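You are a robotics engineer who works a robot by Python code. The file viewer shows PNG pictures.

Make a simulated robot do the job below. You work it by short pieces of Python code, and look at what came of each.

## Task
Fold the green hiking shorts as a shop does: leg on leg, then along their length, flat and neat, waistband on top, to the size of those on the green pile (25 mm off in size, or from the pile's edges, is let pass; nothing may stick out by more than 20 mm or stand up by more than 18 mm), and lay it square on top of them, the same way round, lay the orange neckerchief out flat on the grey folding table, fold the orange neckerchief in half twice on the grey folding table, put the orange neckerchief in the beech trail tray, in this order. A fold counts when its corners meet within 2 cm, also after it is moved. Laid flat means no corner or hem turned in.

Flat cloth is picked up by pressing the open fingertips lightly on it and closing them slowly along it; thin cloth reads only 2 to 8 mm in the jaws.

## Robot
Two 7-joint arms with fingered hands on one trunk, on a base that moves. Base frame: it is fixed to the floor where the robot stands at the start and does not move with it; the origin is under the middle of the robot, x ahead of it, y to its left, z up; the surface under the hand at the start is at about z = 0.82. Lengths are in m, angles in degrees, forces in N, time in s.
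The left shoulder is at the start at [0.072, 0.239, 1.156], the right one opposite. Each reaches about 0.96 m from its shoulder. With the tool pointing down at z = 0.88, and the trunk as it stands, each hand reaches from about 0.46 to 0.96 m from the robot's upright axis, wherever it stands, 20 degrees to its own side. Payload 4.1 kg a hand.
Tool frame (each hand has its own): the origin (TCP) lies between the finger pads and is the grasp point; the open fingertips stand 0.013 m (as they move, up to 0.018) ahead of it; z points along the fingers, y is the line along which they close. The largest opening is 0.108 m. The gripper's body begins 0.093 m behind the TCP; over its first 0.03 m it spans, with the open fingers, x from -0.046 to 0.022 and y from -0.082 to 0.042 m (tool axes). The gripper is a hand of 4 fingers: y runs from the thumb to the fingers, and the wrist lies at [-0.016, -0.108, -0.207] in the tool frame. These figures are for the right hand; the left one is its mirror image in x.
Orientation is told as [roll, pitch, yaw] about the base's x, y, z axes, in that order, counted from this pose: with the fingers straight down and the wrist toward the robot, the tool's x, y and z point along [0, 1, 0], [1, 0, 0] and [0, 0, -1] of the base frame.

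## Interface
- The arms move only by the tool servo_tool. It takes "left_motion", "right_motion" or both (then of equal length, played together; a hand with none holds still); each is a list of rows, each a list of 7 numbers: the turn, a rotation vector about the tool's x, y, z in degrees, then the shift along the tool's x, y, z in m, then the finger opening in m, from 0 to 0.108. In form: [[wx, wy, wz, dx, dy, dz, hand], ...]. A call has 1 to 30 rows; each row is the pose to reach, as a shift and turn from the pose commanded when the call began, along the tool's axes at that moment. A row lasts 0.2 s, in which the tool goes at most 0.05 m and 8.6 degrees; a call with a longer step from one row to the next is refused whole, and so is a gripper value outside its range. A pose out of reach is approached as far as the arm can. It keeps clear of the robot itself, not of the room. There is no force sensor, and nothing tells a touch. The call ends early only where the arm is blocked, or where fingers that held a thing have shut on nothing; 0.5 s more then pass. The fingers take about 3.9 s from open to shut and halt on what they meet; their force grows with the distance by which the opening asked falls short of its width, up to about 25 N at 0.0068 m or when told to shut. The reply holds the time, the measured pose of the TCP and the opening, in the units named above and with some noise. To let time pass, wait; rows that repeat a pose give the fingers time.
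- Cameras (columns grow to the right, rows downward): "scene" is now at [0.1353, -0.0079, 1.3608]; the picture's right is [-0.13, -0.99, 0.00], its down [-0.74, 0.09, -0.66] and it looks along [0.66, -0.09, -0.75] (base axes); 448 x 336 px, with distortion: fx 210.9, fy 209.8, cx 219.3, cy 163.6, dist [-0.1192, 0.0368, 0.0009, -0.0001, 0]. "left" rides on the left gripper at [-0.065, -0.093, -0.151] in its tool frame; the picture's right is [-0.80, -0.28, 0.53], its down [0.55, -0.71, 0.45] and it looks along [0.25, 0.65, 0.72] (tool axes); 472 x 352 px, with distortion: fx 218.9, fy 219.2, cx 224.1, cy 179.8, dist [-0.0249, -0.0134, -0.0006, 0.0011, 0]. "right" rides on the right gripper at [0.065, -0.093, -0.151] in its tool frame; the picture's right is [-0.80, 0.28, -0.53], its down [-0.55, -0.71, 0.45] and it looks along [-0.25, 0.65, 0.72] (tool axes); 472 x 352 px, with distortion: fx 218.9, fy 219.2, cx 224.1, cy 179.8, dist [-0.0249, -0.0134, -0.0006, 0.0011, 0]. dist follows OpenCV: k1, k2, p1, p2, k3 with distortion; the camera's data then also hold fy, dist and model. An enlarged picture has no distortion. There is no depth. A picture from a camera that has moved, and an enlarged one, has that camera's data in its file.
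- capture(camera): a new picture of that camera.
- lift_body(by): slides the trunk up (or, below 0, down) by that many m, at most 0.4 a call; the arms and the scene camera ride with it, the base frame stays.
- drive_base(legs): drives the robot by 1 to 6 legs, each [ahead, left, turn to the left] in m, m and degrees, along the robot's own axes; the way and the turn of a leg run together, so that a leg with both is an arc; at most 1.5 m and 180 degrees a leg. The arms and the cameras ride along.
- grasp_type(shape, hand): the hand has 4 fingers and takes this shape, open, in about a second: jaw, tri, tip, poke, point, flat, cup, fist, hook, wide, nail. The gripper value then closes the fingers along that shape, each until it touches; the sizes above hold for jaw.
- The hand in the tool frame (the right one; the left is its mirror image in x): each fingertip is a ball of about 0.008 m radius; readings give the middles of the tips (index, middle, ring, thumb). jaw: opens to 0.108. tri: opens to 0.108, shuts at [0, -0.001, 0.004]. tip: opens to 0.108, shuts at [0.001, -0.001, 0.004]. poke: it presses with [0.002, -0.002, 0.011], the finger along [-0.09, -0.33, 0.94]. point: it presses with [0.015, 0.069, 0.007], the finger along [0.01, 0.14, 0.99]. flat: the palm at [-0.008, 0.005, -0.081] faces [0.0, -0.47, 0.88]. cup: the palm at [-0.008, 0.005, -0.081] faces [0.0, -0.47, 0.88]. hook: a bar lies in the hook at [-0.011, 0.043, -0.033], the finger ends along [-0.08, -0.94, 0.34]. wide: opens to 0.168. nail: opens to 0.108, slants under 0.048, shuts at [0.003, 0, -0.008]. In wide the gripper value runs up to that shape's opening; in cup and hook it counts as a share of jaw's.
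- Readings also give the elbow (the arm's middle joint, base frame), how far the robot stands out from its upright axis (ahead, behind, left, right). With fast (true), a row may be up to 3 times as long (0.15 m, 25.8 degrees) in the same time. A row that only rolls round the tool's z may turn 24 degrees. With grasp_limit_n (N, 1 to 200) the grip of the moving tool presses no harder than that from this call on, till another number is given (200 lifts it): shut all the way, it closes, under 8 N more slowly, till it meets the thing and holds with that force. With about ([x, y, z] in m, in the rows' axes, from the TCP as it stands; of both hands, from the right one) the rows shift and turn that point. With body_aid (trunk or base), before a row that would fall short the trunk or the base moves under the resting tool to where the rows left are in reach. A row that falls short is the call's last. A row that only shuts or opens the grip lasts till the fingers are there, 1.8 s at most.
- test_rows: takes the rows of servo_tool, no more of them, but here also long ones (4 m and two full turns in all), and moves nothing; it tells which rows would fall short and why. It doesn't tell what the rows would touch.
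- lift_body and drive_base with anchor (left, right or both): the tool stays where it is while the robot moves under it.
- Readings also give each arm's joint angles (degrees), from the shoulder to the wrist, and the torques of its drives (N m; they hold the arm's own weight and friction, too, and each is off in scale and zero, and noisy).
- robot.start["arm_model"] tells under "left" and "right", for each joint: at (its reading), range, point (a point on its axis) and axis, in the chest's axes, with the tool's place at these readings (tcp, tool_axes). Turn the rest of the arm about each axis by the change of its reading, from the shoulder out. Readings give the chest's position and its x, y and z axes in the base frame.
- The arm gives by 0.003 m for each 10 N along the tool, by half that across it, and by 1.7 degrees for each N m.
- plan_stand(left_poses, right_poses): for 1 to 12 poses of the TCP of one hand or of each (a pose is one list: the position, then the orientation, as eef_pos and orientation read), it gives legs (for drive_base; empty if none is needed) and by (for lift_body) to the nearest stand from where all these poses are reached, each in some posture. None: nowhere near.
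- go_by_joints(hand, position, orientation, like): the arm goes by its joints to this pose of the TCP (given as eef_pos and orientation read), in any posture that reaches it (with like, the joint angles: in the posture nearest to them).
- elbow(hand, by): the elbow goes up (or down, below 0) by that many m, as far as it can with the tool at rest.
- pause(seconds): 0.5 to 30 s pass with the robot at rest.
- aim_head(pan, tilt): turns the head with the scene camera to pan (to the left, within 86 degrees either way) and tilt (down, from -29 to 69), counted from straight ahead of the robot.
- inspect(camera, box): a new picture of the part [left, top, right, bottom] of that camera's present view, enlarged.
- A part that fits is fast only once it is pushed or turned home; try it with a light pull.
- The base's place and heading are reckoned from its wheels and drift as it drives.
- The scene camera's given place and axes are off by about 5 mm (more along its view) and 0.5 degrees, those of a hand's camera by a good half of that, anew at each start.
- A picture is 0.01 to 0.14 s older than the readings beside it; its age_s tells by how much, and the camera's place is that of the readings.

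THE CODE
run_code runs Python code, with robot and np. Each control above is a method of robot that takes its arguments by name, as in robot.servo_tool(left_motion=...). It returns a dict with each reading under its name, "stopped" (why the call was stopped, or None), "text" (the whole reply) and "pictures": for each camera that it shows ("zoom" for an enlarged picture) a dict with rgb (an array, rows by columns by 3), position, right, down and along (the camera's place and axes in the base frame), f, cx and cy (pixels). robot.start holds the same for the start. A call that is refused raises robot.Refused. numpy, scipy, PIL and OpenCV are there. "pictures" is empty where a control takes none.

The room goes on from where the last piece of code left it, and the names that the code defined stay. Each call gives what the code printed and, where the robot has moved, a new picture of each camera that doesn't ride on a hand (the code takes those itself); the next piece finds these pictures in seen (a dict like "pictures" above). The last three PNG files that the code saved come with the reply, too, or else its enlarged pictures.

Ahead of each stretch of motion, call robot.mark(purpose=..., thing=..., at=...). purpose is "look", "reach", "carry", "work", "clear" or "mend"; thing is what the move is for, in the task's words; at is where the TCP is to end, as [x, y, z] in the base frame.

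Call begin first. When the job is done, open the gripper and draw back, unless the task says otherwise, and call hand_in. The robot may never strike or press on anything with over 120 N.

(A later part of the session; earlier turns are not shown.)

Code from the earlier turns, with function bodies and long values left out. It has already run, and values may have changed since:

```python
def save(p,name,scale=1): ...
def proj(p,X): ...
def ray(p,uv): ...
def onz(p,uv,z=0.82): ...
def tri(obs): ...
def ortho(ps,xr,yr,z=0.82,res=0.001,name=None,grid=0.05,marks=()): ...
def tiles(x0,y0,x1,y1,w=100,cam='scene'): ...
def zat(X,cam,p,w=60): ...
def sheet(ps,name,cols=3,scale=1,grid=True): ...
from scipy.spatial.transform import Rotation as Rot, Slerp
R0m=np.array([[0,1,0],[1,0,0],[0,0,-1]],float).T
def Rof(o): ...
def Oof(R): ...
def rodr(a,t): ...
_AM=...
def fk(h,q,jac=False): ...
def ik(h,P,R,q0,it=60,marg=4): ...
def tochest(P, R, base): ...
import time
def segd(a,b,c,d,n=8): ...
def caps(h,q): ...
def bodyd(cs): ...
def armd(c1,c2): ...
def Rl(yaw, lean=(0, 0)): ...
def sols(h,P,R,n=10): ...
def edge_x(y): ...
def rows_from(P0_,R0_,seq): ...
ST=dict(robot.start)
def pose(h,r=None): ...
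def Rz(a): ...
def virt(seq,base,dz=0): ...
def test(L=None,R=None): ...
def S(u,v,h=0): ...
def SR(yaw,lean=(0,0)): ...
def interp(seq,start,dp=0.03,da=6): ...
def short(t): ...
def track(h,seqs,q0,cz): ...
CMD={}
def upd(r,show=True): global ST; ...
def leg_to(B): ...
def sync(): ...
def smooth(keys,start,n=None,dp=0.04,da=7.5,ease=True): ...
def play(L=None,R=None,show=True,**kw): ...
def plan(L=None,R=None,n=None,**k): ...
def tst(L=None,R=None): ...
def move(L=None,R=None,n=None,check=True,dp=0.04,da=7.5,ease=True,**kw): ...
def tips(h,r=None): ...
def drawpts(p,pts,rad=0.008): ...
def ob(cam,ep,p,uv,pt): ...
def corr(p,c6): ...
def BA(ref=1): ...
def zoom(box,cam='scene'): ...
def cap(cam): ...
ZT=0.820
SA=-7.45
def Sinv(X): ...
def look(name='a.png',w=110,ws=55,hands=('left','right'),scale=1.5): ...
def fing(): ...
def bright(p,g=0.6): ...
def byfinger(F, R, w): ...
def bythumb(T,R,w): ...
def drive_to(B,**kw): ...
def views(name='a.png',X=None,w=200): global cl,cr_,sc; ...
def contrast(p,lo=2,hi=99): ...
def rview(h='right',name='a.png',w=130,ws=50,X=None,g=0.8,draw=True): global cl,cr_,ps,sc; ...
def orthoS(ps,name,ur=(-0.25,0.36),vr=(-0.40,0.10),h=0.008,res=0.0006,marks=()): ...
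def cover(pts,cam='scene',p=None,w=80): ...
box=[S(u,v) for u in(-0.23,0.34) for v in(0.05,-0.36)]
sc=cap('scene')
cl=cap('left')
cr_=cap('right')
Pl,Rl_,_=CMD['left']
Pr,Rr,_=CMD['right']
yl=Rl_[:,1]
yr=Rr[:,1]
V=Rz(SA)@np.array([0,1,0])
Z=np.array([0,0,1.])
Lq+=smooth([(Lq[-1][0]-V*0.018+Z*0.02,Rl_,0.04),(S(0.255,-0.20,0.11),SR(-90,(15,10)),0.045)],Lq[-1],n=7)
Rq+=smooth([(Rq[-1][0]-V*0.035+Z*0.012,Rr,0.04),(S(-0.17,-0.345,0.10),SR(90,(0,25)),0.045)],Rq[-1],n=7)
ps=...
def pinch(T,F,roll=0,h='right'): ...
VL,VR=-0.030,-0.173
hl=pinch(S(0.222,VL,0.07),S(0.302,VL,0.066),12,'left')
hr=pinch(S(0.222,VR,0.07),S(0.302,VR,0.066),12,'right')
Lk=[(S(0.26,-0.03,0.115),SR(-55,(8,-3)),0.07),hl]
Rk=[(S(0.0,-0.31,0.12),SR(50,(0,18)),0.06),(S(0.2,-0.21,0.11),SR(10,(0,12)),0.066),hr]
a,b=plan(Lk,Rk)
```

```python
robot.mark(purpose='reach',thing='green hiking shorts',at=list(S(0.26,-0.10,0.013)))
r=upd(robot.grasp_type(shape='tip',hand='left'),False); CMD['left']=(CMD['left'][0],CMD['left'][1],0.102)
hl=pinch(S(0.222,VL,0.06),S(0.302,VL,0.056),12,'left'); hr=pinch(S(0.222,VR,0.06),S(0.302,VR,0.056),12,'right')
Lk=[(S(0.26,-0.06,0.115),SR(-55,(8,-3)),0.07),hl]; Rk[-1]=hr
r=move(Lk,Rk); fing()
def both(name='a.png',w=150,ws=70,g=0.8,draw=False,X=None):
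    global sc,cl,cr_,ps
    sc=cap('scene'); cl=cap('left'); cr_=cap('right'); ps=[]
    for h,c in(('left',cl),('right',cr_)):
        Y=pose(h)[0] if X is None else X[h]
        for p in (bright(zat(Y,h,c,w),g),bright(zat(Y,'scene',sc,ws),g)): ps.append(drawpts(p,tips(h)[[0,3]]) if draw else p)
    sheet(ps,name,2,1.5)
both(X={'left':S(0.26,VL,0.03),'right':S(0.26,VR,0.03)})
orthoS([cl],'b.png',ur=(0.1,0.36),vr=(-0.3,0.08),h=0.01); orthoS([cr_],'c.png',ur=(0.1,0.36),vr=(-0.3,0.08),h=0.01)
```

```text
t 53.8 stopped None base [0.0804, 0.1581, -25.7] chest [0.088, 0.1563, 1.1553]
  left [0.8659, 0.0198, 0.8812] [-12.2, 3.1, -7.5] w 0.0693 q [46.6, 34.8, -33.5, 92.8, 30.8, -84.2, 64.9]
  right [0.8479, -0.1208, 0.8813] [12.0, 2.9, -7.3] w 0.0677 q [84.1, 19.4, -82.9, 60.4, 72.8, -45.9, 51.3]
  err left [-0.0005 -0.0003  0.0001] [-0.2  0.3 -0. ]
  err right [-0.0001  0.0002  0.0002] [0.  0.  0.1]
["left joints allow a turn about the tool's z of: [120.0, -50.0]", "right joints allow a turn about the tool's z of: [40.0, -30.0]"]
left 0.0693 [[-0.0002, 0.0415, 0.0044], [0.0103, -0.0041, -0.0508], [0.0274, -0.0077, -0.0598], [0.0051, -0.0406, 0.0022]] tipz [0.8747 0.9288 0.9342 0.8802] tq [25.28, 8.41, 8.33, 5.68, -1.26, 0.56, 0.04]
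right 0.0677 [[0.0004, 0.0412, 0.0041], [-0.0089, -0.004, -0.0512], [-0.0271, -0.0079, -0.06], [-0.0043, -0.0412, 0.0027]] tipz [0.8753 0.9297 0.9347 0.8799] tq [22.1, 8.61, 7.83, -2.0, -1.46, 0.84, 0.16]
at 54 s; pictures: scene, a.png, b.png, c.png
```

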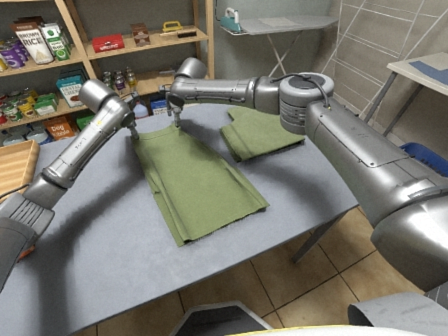

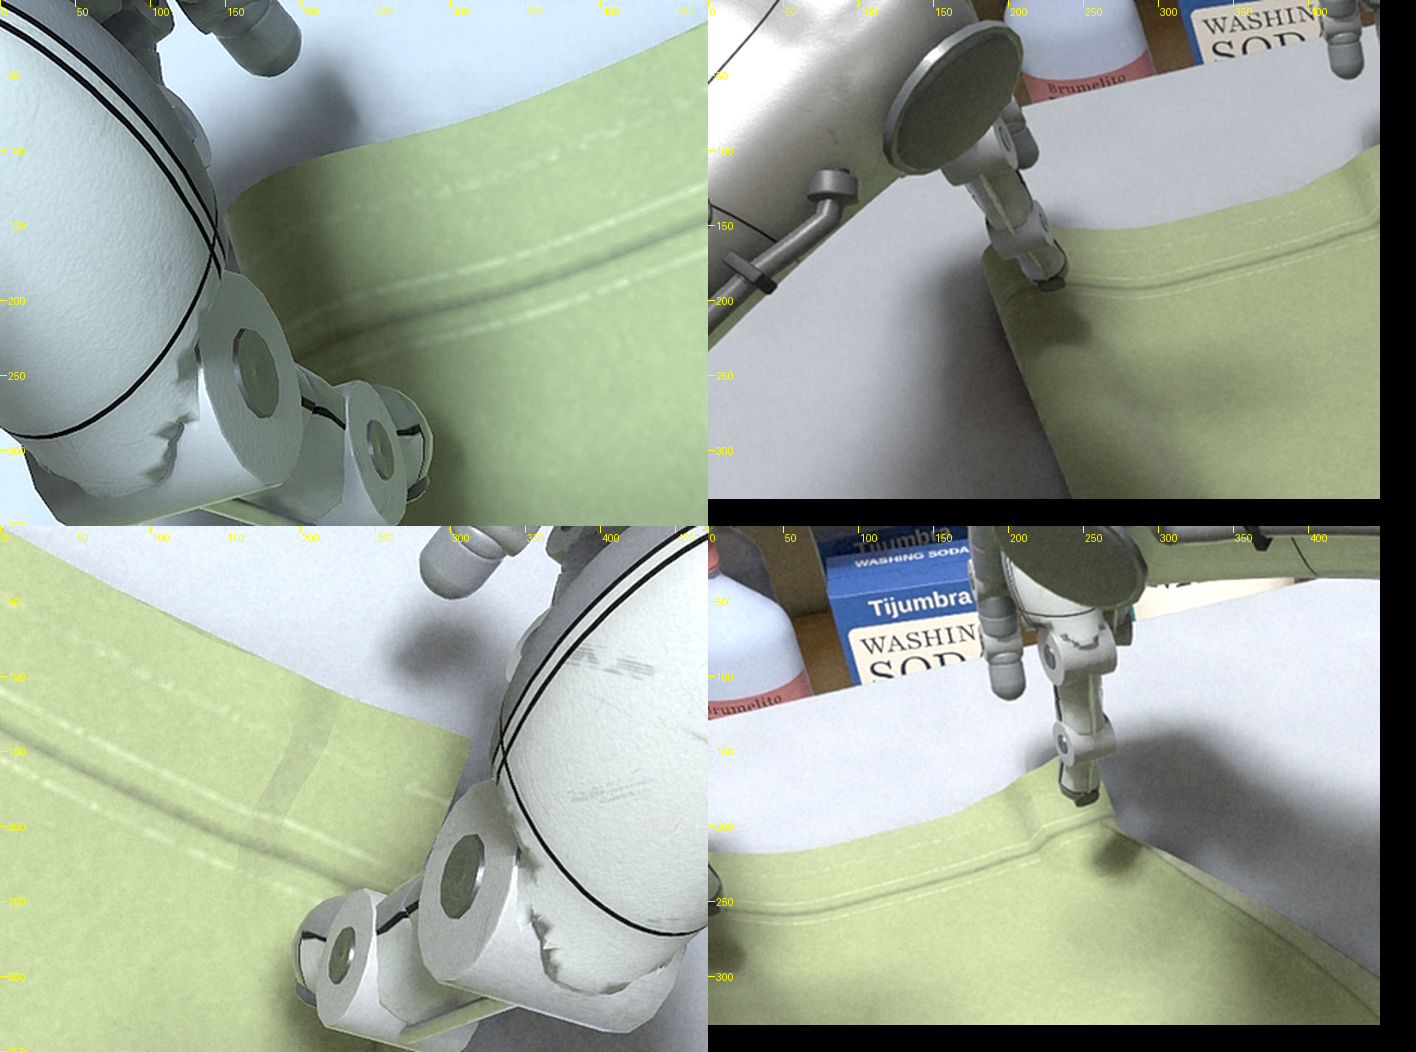

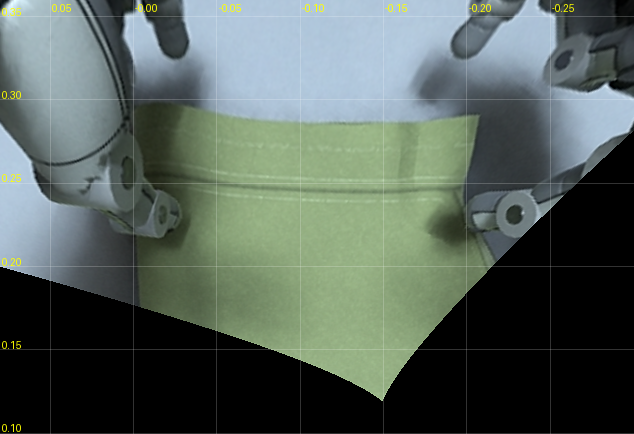

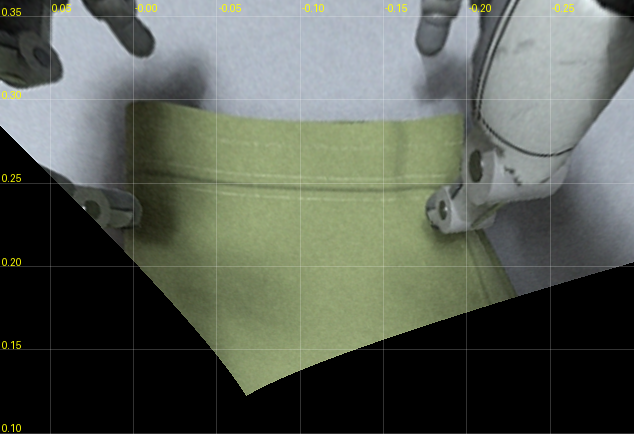

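```python
UT=0.218
Lk=[pinch(S(UT,VL,0.022),S(0.302,VL,0.017),12,'left'),pinch(S(UT,VL,0.0115),S(0.302,VL,0.0062),12,'left')]
Rk=[pinch(S(UT,VR,0.022),S(0.300,VR,0.017),12,'right'),pinch(S(UT,VR,0.0115),S(0.300,VR,0.0062),12,'right')]
r=move(Lk,Rk,n=6); fing(); both(X={'left':S(0.26,VL,0.015),'right':S(0.26,VR,0.015)},w=170)
```

```text
t 55.3 stopped None base [0.0803, 0.1581, -25.7] chest [0.0864, 0.1571, 1.1555]
  left [0.8638, 0.0199, 0.835] [-12.1, 3.4, -7.6] w 0.0719 q [43.7, 33.2, -34.9, 89.8, 28.1, -79.5, 64.6]
  right [0.8448, -0.1199, 0.8347] [12.2, 3.2, -7.1] w 0.0686 q [80.3, 16.8, -83.4, 56.8, 70.9, -43.0, 50.1]
  err left [-0.0007 -0.0005  0.003 ] [-0.1 -0.2 -0.1]
  err right [-0.0002  0.0007  0.0027] [ 0.1 -0.5  0.3]
["left joints allow a turn about the tool's z of: [110.0, -50.0]", "right joints allow a turn about the tool's z of: [40.0, -20.0]"]
left 0.0719 [[0.0008, 0.0425, 0.0043], [0.0103, -0.0041, -0.0508], [0.0274, -0.0077, -0.0598], [0.005, -0.0426, 0.0027]] tipz [0.8281 0.8827 0.8881 0.8338] tq [22.62, 7.34, 6.61, 4.59, -0.75, 0.25, -0.02]
right 0.0686 [[0.0, 0.042, 0.0036], [-0.0089, -0.004, -0.0512], [-0.0271, -0.0079, -0.06], [-0.0044, -0.0419, 0.0029]] tipz [0.8288 0.883  0.888  0.8333] tq [19.28, 7.53, 5.0, -2.07, -0.93, 0.08, 0.14]
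at 55 s; pictures: scene, a.png
```

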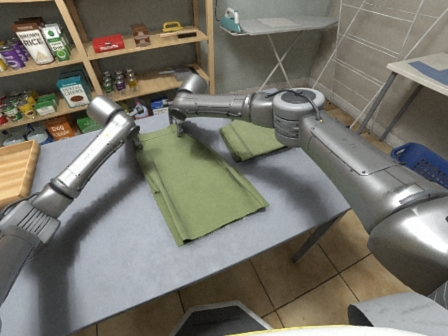

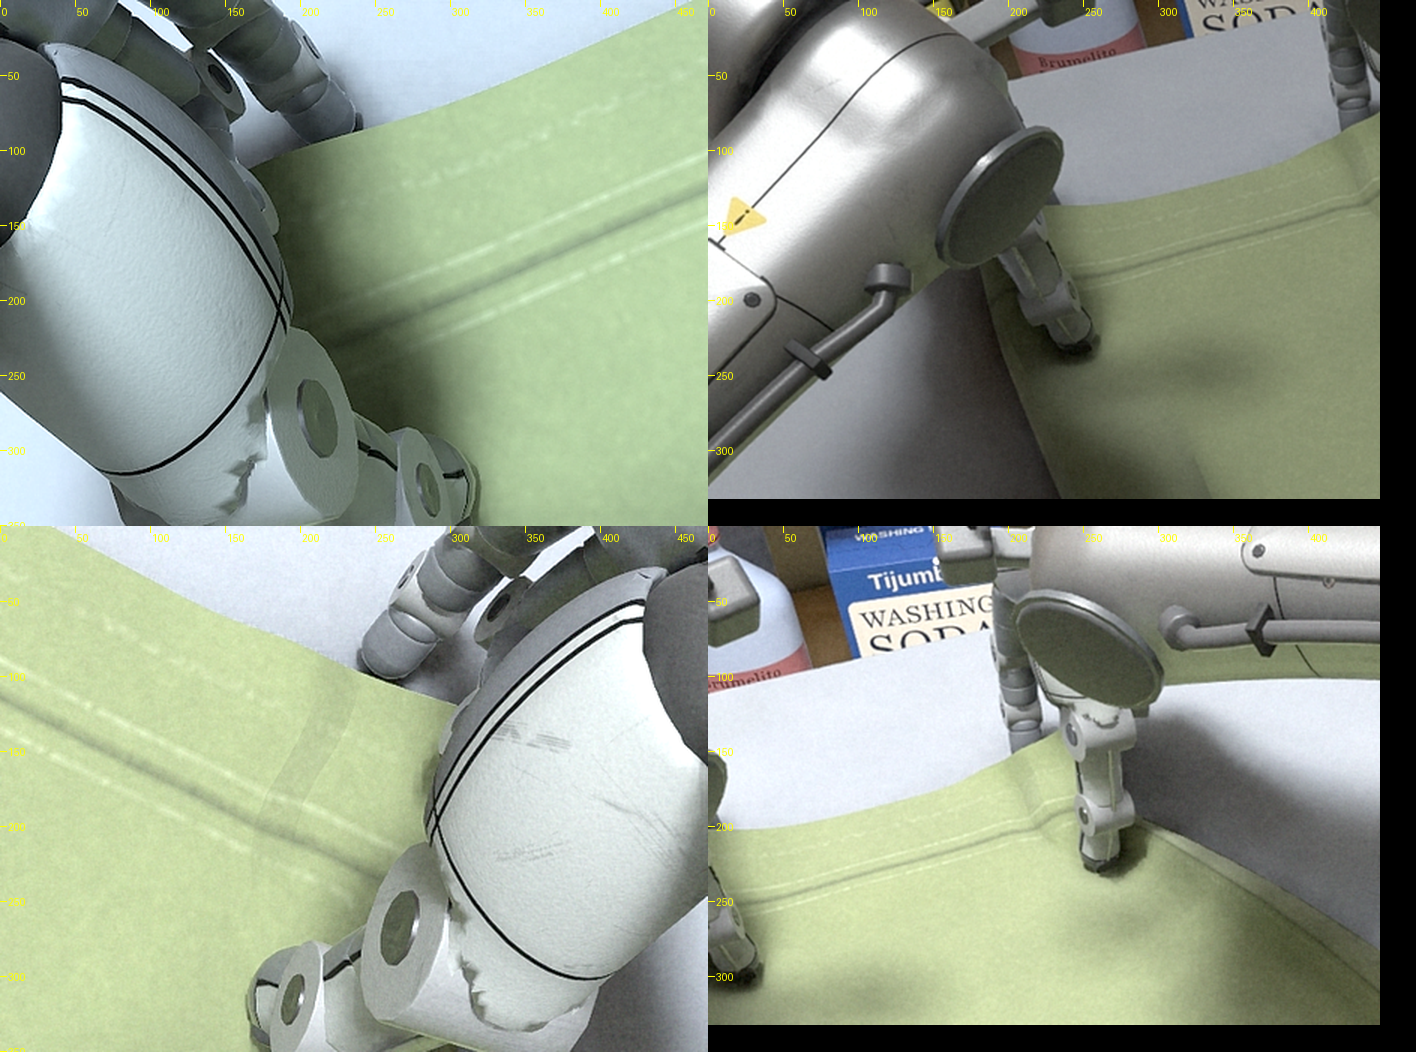

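```python
Lq=[pinch(S(UT,VL,0.0108),S(u,VL,0.0072),12,'left') for u in np.linspace(0.298,0.262,9)]
Rq=[pinch(S(UT,VR,0.0105),S(u,VR,0.0068),12,'right') for u in np.linspace(0.296,0.262,9)]
r=play(Lq,Rq,grasp_limit_n=15); fing(); both(X={'left':S(0.24,VL,0.015),'right':S(0.24,VR,0.015)},w=170)
sheet([bright(zat(S(0.24,VR,0.02),'left',cl,110),0.8),bright(zat(S(0.24,VL,0.02),'right',cr_,110),0.8)],'b.png',2,1.5)
```

```text
t 57.7 stopped None base [0.0803, 0.1581, -25.7] chest [0.0872, 0.1566, 1.1554]
  left [0.8442, 0.0226, 0.8323] [-11.9, 4.8, -7.2] w 0.0294 q [42.4, 33.8, -35.4, 93.6, 28.5, -82.3, 66.7]
  right [0.8261, -0.1182, 0.8327] [11.9, 4.7, -7.5] w 0.0251 q [79.7, 19.8, -83.7, 63.3, 68.3, -45.2, 54.7]
  err left [-0.0005 -0.0003  0.0002] [0.1 0.1 0.2]
  err right [-0.0001 -0.0001  0.0009] [-0.1 -0.1 -0. ]
["left joints allow a turn about the tool's z of: [120.0, -50.0]", "right joints allow a turn about the tool's z of: [40.0, -40.0]"]
left 0.0294 [[-0.002, 0.0101, 0.0005], [0.0101, -0.0036, -0.0547], [0.0266, -0.0082, -0.0634], [-0.0008, -0.0106, 0.0007]] tipz [0.8314 0.8839 0.8893 0.8327] tq [23.67, 8.75, 8.16, 5.52, -1.25, 0.41, 0.09]
right 0.0251 [[0.0006, 0.0115, 0.0009], [-0.009, -0.0043, -0.0568], [-0.0266, -0.0073, -0.0648], [0.0008, -0.0113, -0.0001]] tipz [0.831  0.8866 0.891  0.8339] tq [20.73, 8.85, 6.19, -1.81, -1.26, 0.21, 0.01]
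at 58 s; pictures: scene, a.png, b.png
```

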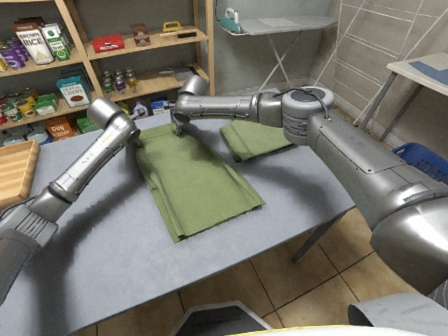

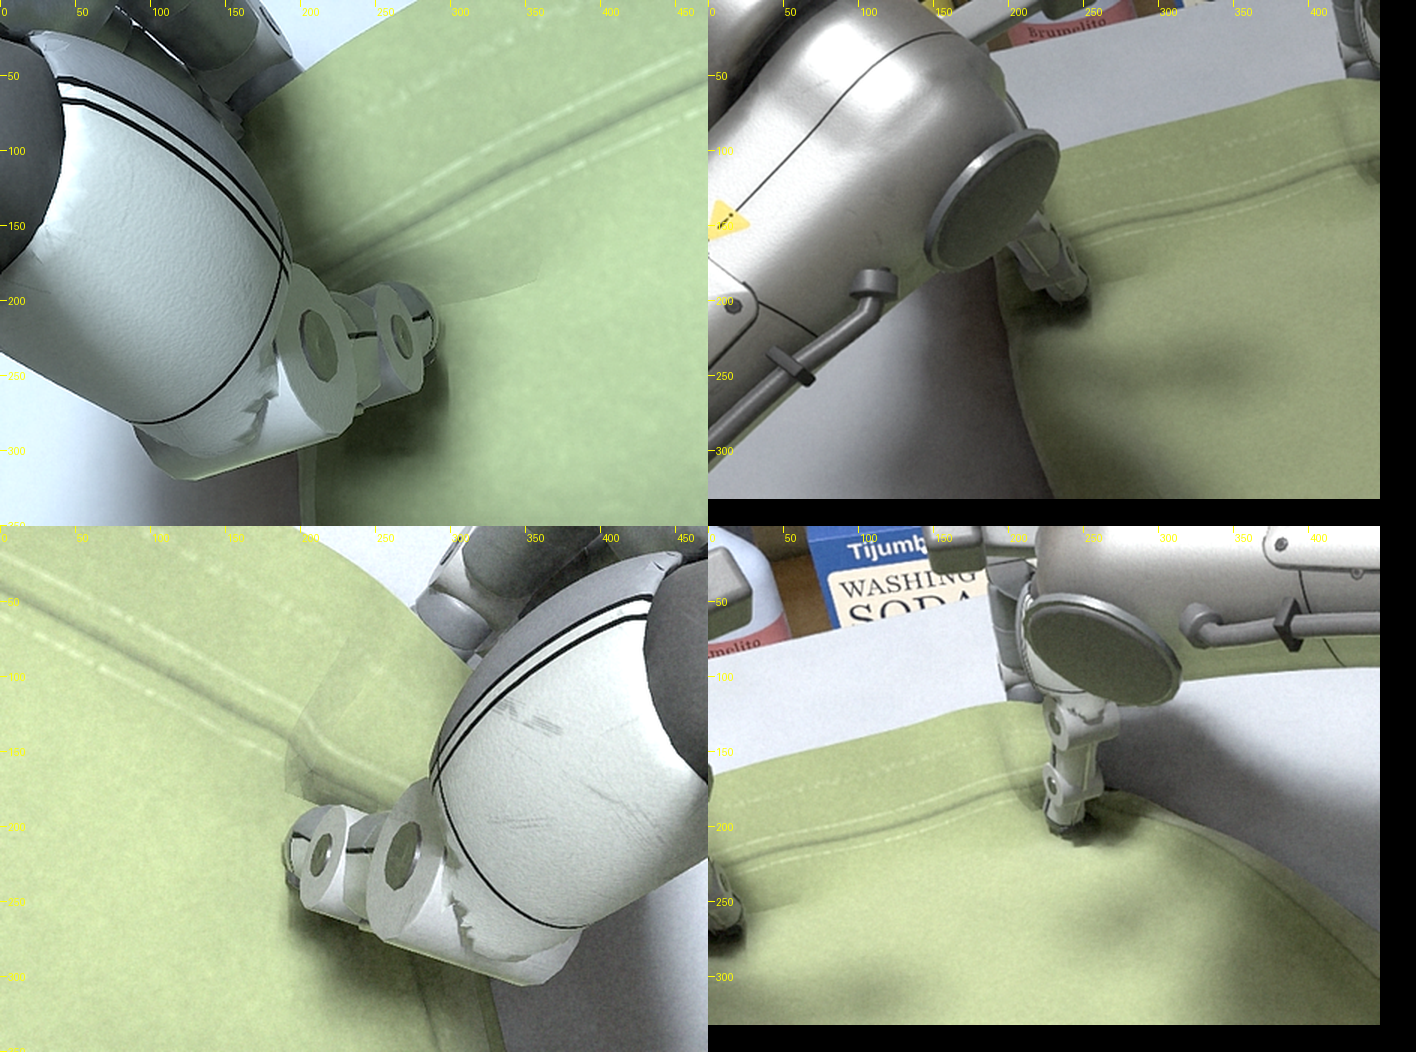

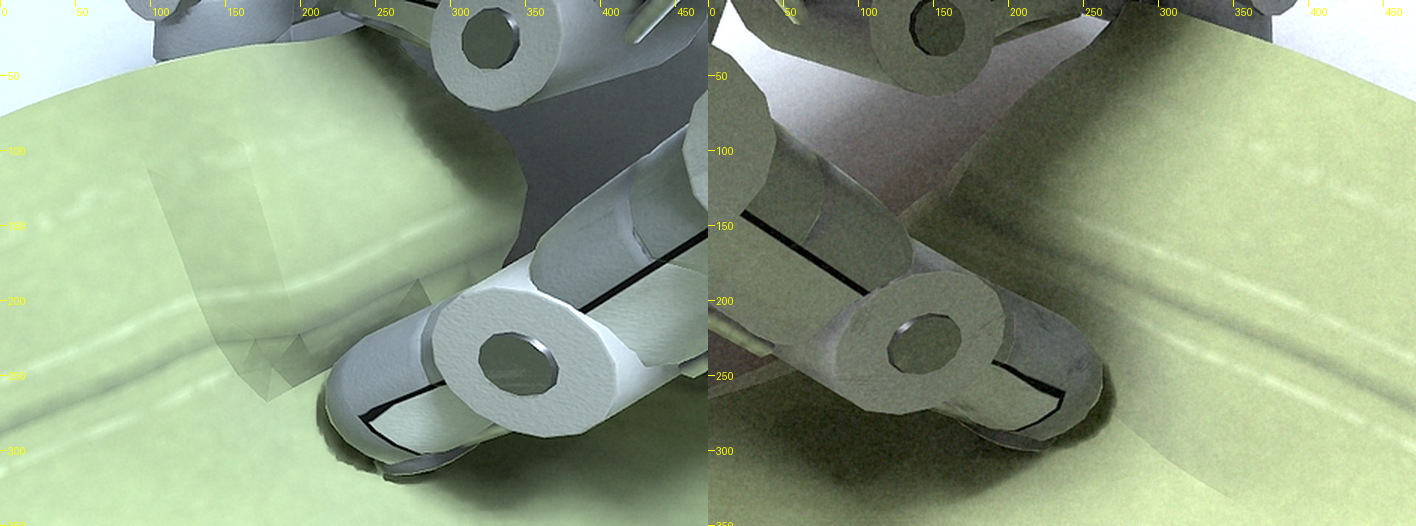

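```python
r=robot.capture(camera='left'); print(r['text'])
orthoS(cover([S(u,v) for u in(-0.23,0.34) for v in(0.05,-0.36)]),'a.png')
pp=[drawpts(bright(zat(S(0.25,VR,0.02),'left',cl,150),0.7),tips('right')[[0,3]]),drawpts(bright(zat(S(0.25,VL,0.02),'right',cr_,150),0.7),tips('left')[[0,3]]),cl,cr_]
sheet(pp,'b.png',2,1.5)
```

```text
taken
at 58 s; pictures: a.png, b.png
```

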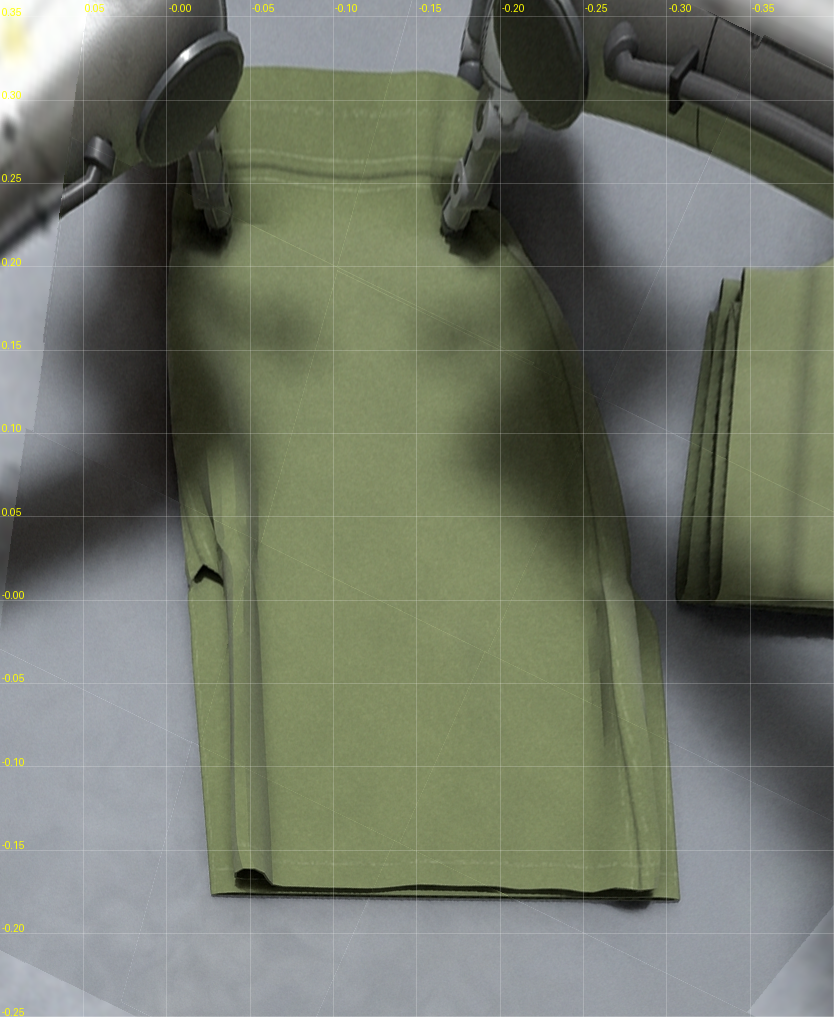

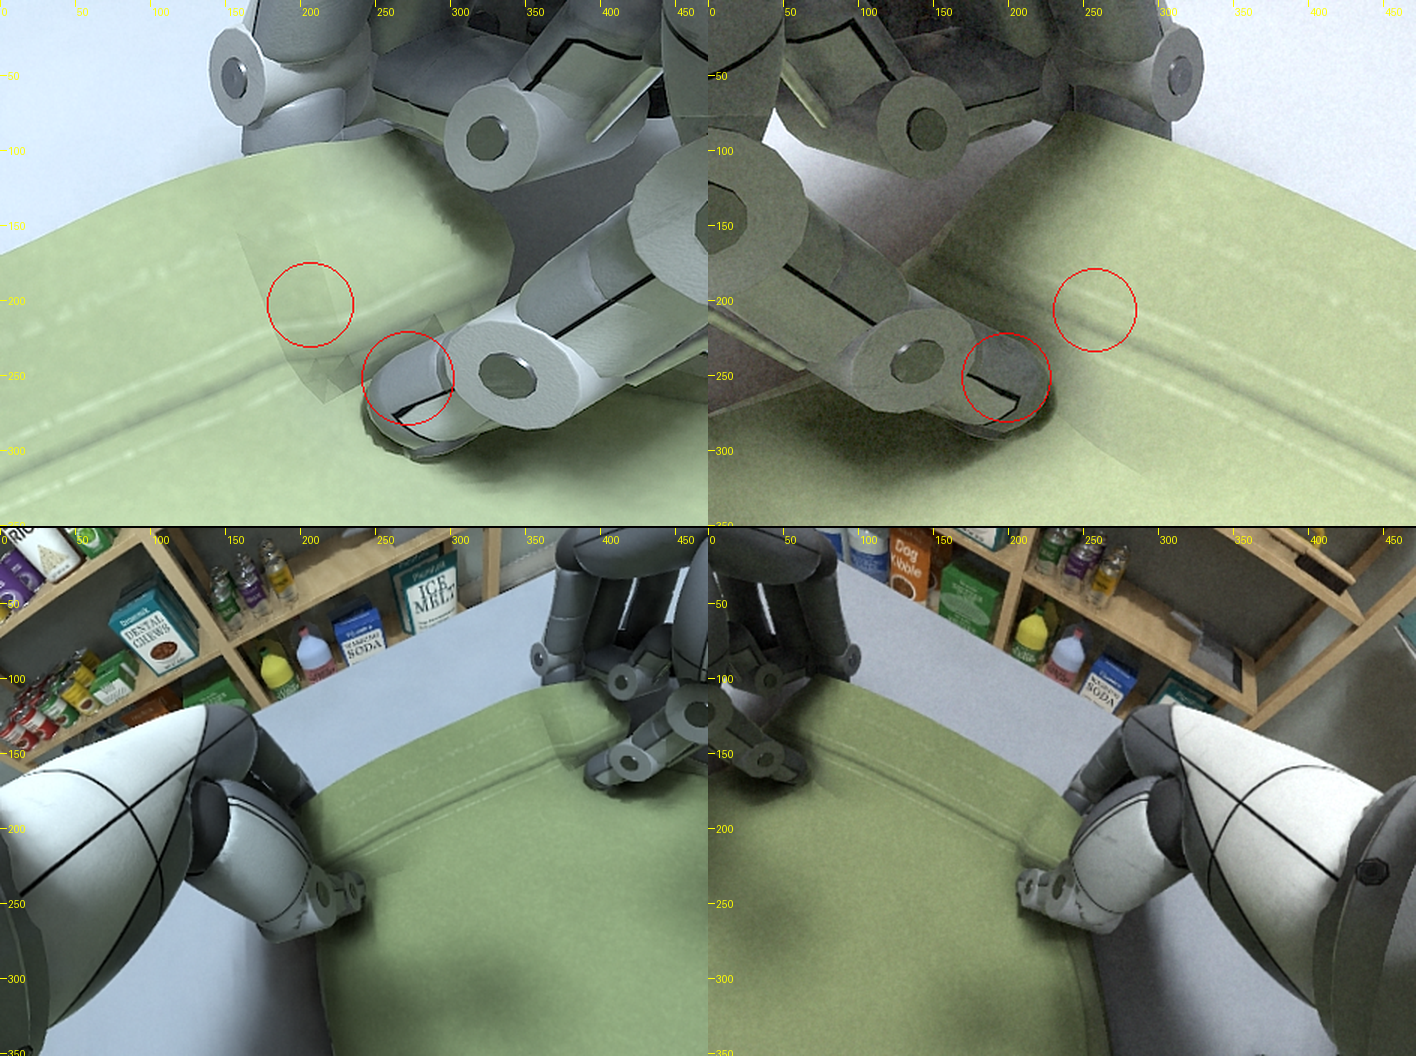

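```python
Lq=[pinch(S(UT,VL,0.0095),S(u,VL,0.0072),12,'left') for u in (0.257,0.252,0.247,0.242,0.237)]
Rq=[pinch(S(UT,VR,0.0095),S(u,VR,0.0070),12,'right') for u in (0.257,0.252,0.247,0.242,0.237)]
for q in (Lq,Rq):
    P,R_,w=q[-1]; q+=[(P,R_,0.0),(P,R_,0.0)]
r=play(Lq,Rq); fing(); both('b.png',X={'left':S(0.24,VL,0.015),'right':S(0.24,VR,0.015)},w=130,ws=50)
robot.mark(purpose='work',thing='green hiking shorts',at=list(S(0.0,-0.1,0.47)))
PL,RL,_=CMD['left']; PR,RR,_=CMD['right']
dd=Rz(SA)@np.array([-0.005,0,0.07])
r=move([(PL+dd,RL,0.0)],[(PR+dd,RR,0.0)],n=5); fing()
both('a.png',w=200,ws=80)
sheet([bright(zat(pose('right')[0],'left',cl,150),0.7),bright(zat(pose('left')[0],'right',cr_,150),0.7),cl,cr_],'c.png',2,1.5)
```

```text
t 60.8 stopped None base [0.0804, 0.1581, -25.7] chest [0.087, 0.1568, 1.1556]
  left [0.8331, 0.024, 0.8343] [-12.2, 6.9, -7.5] w 0.0116 q [42.1, 33.9, -34.6, 95.0, 30.5, -84.5, 66.8]
  right [0.814, -0.1161, 0.8336] [12.2, 7.4, -7.4] w 0.0135 q [80.0, 20.5, -83.1, 64.7, 71.0, -47.7, 53.7]
  err left [ 0.0007 -0.0006  0.0028] [-0.2  0.  -0. ]
  err right [-0.      0.0004  0.0022] [ 0.2 -0.1  0. ]
["left joints allow a turn about the tool's z of: [120.0, -50.0]", "right joints allow a turn about the tool's z of: [40.0, -40.0]"]
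left 0.0116 [[-0.0014, 0.0108, 0.0033], [0.0097, -0.0026, -0.0634], [0.0262, -0.0051, -0.0716], [-0.0009, -0.0084, 0.0014]] tipz [0.8301 0.8941 0.8989 0.8341] tq [20.89, 7.46, 6.38, 4.29, -0.67, 0.02, -0.09]
right 0.0135 [[0.0022, 0.0105, 0.0033], [-0.0094, -0.0033, -0.0632], [-0.0273, -0.0049, -0.0705], [0.0005, -0.0097, 0.0013]] tipz [0.8295 0.8933 0.8968 0.8337] tq [19.49, 7.63, 5.56, -1.16, -0.88, -0.07, 0.12]
t 63.0 stopped None base [0.0804, 0.1581, -25.7] chest [0.088, 0.1564, 1.1562]
  left [0.8273, 0.0245, 0.9016] [-12.1, 7.1, -7.5] w 0.0116 q [46.2, 35.2, -31.4, 99.8, 34.4, -92.8, 67.3]
  right [0.8088, -0.1154, 0.9013] [12.1, 7.6, -7.4] w 0.0119 q [84.6, 24.6, -81.0, 71.0, 73.6, -52.8, 55.5]
  err left [-0.0002 -0.0007  0.0001] [-0.1  0.2 -0. ]
  err right [-0.0002  0.0005 -0.0001] [0.1 0.1 0. ]
["left joints allow a turn about the tool's z of: [140.0, -60.0]", "right joints allow a turn about the tool's z of: [40.0, -50.0]"]
left 0.0116 [[-0.0014, 0.0108, 0.0033], [0.0097, -0.0026, -0.0634], [0.0262, -0.0051, -0.0716], [-0.0009, -0.0084, 0.0014]] tipz [0.8974 0.9614 0.9663 0.9015] tq [24.69, 8.89, 8.52, 5.23, -1.4, 0.58, 0.09]
right 0.0119 [[0.0015, 0.0113, 0.0025], [-0.0094, -0.0033, -0.0632], [-0.0273, -0.0049, -0.0705], [0.0009, -0.0085, 0.0019]] tipz [0.8977 0.961  0.9646 0.9008] tq [22.3, 9.36, 8.56, -1.74, -1.77, 0.84, 0.22]
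at 63 s; pictures: scene, b.png, a.png, c.png
```

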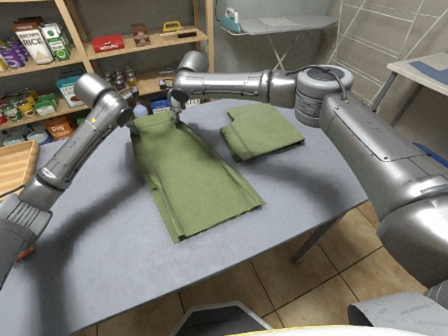

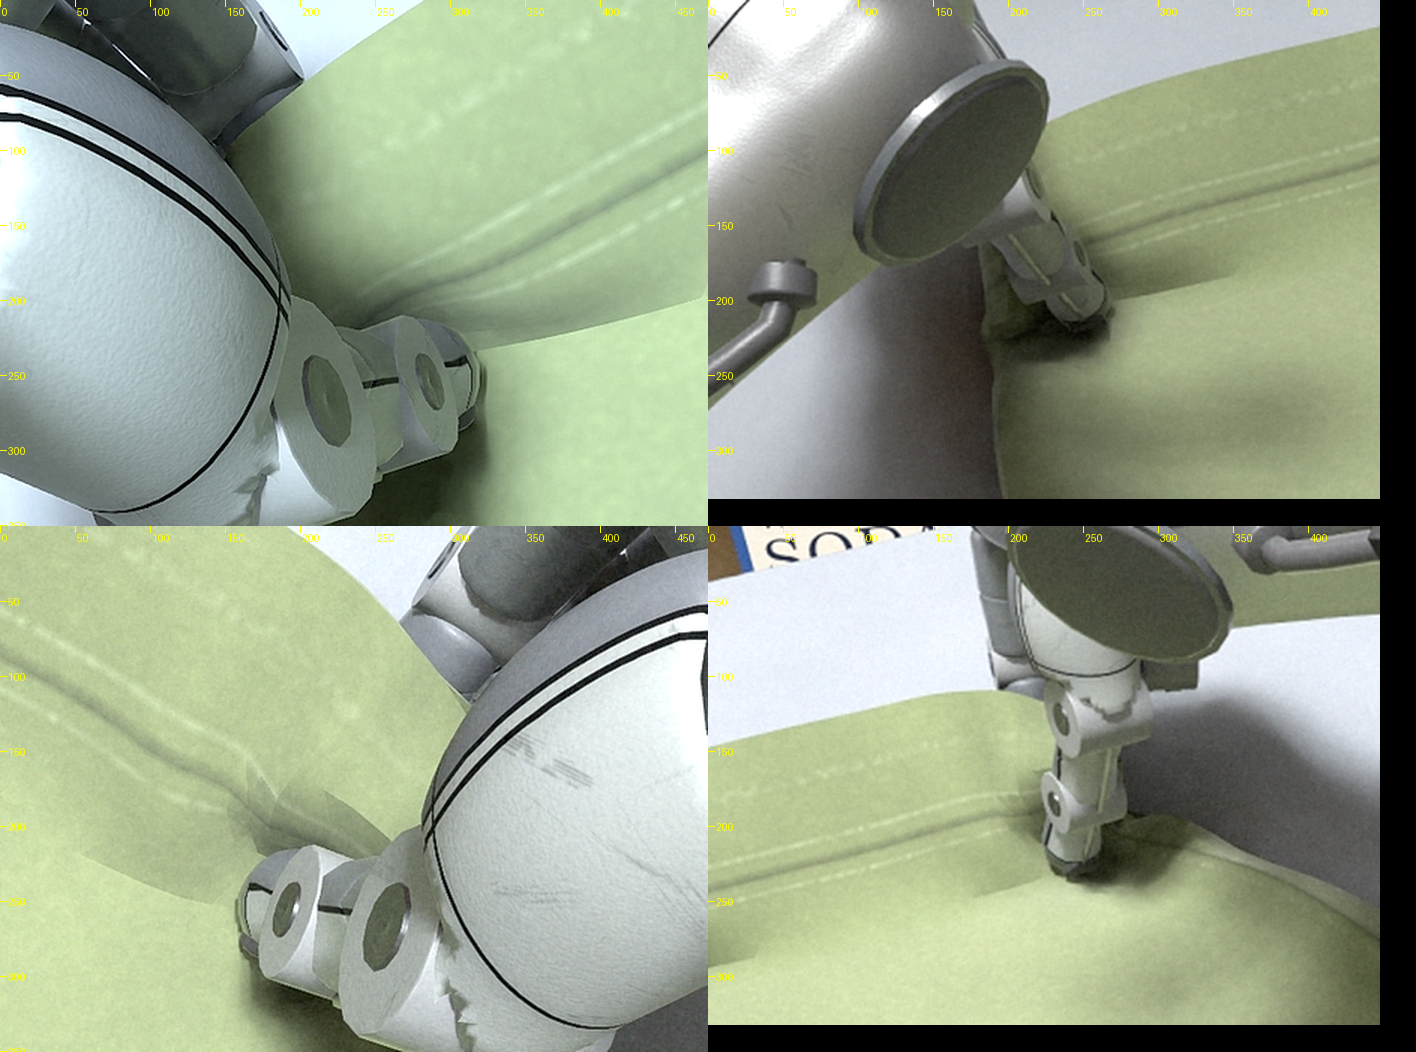

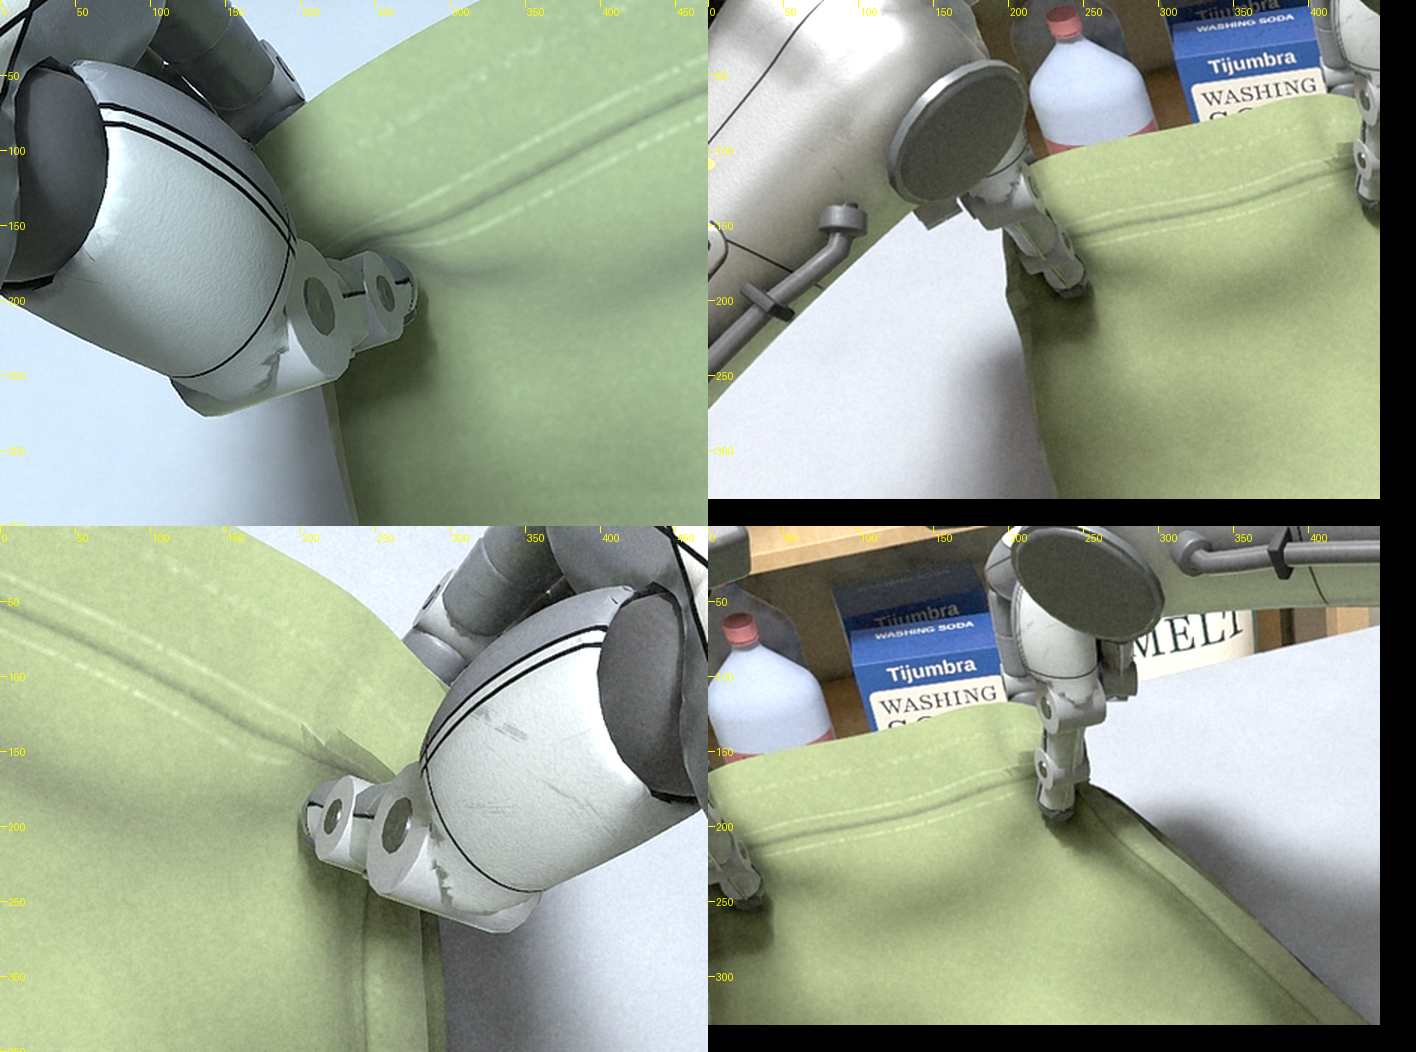

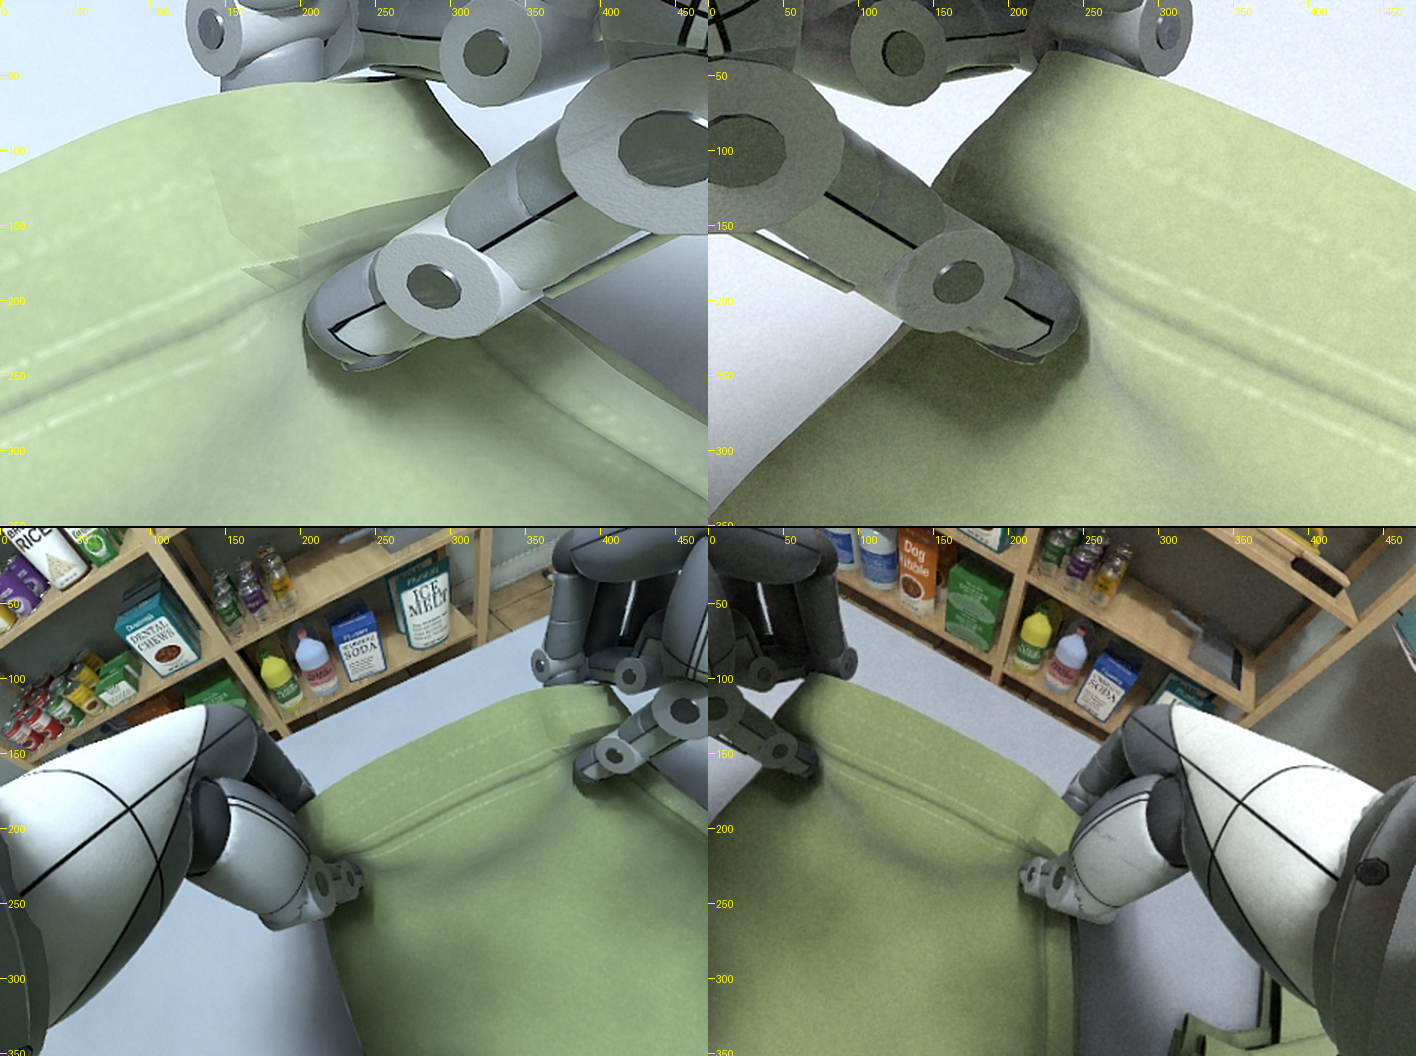

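```python
QO=S(-0.01,-0.32,0); QA=-8.9
def Q(a,b,h=0): return QO+Rz(QA)@np.array([b,-a,h])
def hands(Pm,yaw,pitch=-7,tilt=0,sep=0.1425,wl=0.0,wr=0.0):
    """poses of both hands about their midpoint Pm; yaw = direction the waist points; pitch>0: fingers point forward; tilt>0: right hand higher"""
    B=Rz(yaw)@Rot.from_euler('x',-tilt,degrees=True).as_matrix(); out=[]
    for s,w in((1,wl),(-1,wr)):
        R=B@Rot.from_euler('y',-pitch,degrees=True).as_matrix()@Rot.from_euler('x',-12*s,degrees=True).as_matrix()@R0m
        out.append((np.array(Pm)+B@np.array([0,s*sep/2,0]),R,w))
    return out
hh=hands((CMD['left'][0]+CMD['right'][0])/2,SA); print([ (Oof(x[1]),x[0]) for x in hh],Oof(CMD['left'][1]),Oof(CMD['right'][1]),np.linalg.norm(CMD['left'][0]-CMD['right'][0]))
def evalseq(keys,q0L,q0R,verbose=False):
    # keys: list of (hands, base4)
    out={}
    for i,(h,q0) in enumerate((('left',q0L),('right',q0R))):
        sq=[(*tochest(k[0][i][0],k[0][i][1],k[1]),0) for k in keys]; q=np.array(q0,float); tr=[]
        n=8
        for a,b in zip(sq[:-1],sq[1:]):
            rv=Rot.from_matrix(a[1].T@b[1]).as_rotvec()
            for s in np.arange(1,n+1)/n:
                q,e,_=ik(h,a[0]+(b[0]-a[0])*s,a[1]@Rot.from_rotvec(rv*s).as_matrix(),q,it=25); tr.append((q.copy(),e))
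        out[h]=tr
    e=max(t[1] for h in out for t in out[h])
    cl_=min(min(armd(caps('left',a[0])[:3],caps('right',b[0])[:3]),bodyd(caps('left',a[0])),bodyd(caps('right',b[0]))) for a,b in list(zip(out['left'],out['right']))[7::4])
    mg=min(np.min(np.minimum(t[0]-_AM[h]['rng'][:,0],_AM[h]['rng'][:,1]-t[0])) for h in out for t in out[h])
    return e,cl_,mg,out
b0=(0.083,0.157,-25.7,1.155)
qL,qR=ST['left_joint angles'],ST['right_joint angles']
t=time.time()
for hd in (30,45,60):
  for (bx,by) in ((0.0,-0.65),(-0.02,-0.8),(0.08,-0.85),(0.2,-0.9),(0.3,-0.92)):
    B=(bx,by,hd,1.29)
    keys=[(hh,b0),(hands(S(0.08,-0.1,0.37),SA),b0),(hands(Q(0.05,0.1,0.49),81),B),(hands(Q(0.28,0.1,0.27),81,5),B),(hands(Q(0.05,0.1,0.05),81,-25),B)]
    e,c,mg,out=evalseq(keys,qL,qR); print(hd,bx,by,'err %.4f clear %.3f marg %.0f'%(e,c,mg))
print(time.time()-t)
```

```text
[(array([-12.  ,   7.  ,  -7.45]), array([0.8275, 0.0253, 0.9014])), (array([12.  ,  7.  , -7.45]), array([ 0.809 , -0.116 ,  0.9014]))] [-12.       6.9022  -7.45  ] [12.      7.4959 -7.45  ] 0.14229121667473013
30 0.0 -0.65 err 0.0413 clear 0.072 marg 4
30 -0.02 -0.8 err 0.1344 clear 0.015 marg 5
30 0.08 -0.85 err 0.1156 clear 0.052 marg 4
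30 0.2 -0.9 err 0.0990 clear 0.037 marg 4
30 0.3 -0.92 err 0.1885 clear -0.010 marg 4
45 0.0 -0.65 err 0.0002 clear 0.048 marg 4
45 -0.02 -0.8 err 0.0830 clear 0.058 marg 5
45 0.08 -0.85 err 0.0610 clear 0.075 marg 4
45 0.2 -0.9 err 0.0454 clear 0.062 marg 4
45 0.3 -0.92 err 0.0920 clear 0.024 marg 4
60 0.0 -0.65 err 0.0125 clear -0.007 marg 4
60 -0.02 -0.8 err 0.2017 clear 0.012 marg 4
60 0.08 -0.85 err 0.0120 clear 0.048 marg 5
60 0.2 -0.9 err 0.0002 clear 0.101 marg 4
60 0.3 -0.92 err 0.0272 clear 0.083 marg 4
1.4008018970489502
at 63 s; pictures: none, as the robot has not moved
```

```python
for hd in (55,62,70):
  for (bx,by) in ((0.1,-0.86),(0.17,-0.89),(0.25,-0.91),(0.33,-0.93),(0.42,-0.95)):
   line=''
   for cz in (1.22,1.30):
    B=(bx,by,hd,cz)
    keys=[(hh,b0),(hands(S(0.08,-0.1,0.5-(cz-1.155)),SA),b0),(hands(Q(0.05,0.1,0.49),81),B),(hands(Q(0.28,0.1,0.27),81,5),B),(hands(Q(0.05,0.1,0.05),81,-25),B)]
    e,c,mg,out=evalseq(keys,qL,qR); line+=' | err %.4f clear %.3f marg %.0f q4min %.0f'%(e,c,mg,min(t[0][3] for h in out for t in out[h]))
   print(hd,bx,by,line)
import os; print(os.cpu_count())
try:
    import numba; print('numba',numba.__version__)
except Exception as e: print(e)
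import shutil; print(shutil.which('gcc'),shutil.which('g++'),shutil.which('cc'))
```

```text
55 0.1 -0.86  | err 0.0108 clear 0.081 marg 5 q4min 17 | err 0.0281 clear 0.081 marg 4 q4min 26
55 0.17 -0.89  | err 0.0007 clear 0.093 marg 4 q4min 21 | err 0.0176 clear 0.082 marg 4 q4min 14
55 0.25 -0.91  | err 0.0137 clear 0.095 marg 4 q4min 46 | err 0.0016 clear 0.077 marg 4 q4min 21
55 0.33 -0.93  | err 0.0619 clear 0.057 marg 4 q4min 51 | err 0.0708 clear 0.048 marg 4 q4min 37
55 0.42 -0.95  | err 0.1363 clear 0.041 marg 4 q4min 49 | err 0.1181 clear 0.034 marg 4 q4min 38
62 0.1 -0.86  | err 0.0003 clear 0.059 marg 4 q4min 43 | err 0.0047 clear 0.046 marg 5 q4min 21
62 0.17 -0.89  | err 0.0003 clear 0.084 marg 5 q4min 53 | err 0.0003 clear 0.083 marg 5 q4min 38
62 0.25 -0.91  | err 0.0002 clear 0.103 marg 4 q4min 59 | err 0.0003 clear 0.108 marg 4 q4min 52
62 0.33 -0.93  | err 0.0386 clear 0.081 marg 4 q4min 63 | err 0.0288 clear 0.084 marg 4 q4min 55
62 0.42 -0.95  | err 0.1042 clear 0.041 marg 5 q4min 64 | err 0.0875 clear 0.051 marg 4 q4min 52
70 0.1 -0.86  | err 0.0108 clear 0.024 marg 5 q4min 21 | err 0.0269 clear 0.042 marg 6 q4min 27
70 0.17 -0.89  | err 0.0003 clear 0.060 marg 5 q4min 50 | err 0.0003 clear 0.050 marg 6 q4min 32
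70 0.25 -0.91  | err 0.0219 clear 0.086 marg 4 q4min 71 | err 0.0168 clear 0.084 marg 4 q4min 61
70 0.33 -0.93  | err 0.0475 clear 0.107 marg 5 q4min 75 | err 0.0407 clear 0.084 marg 4 q4min 65
70 0.42 -0.95  | err 0.0747 clear 0.058 marg 5 q4min 76 | err 0.0607 clear 0.068 marg 4 q4min 66
2
No module named 'numba'
None None None
at 63 s; pictures: none, as the robot has not moved
```

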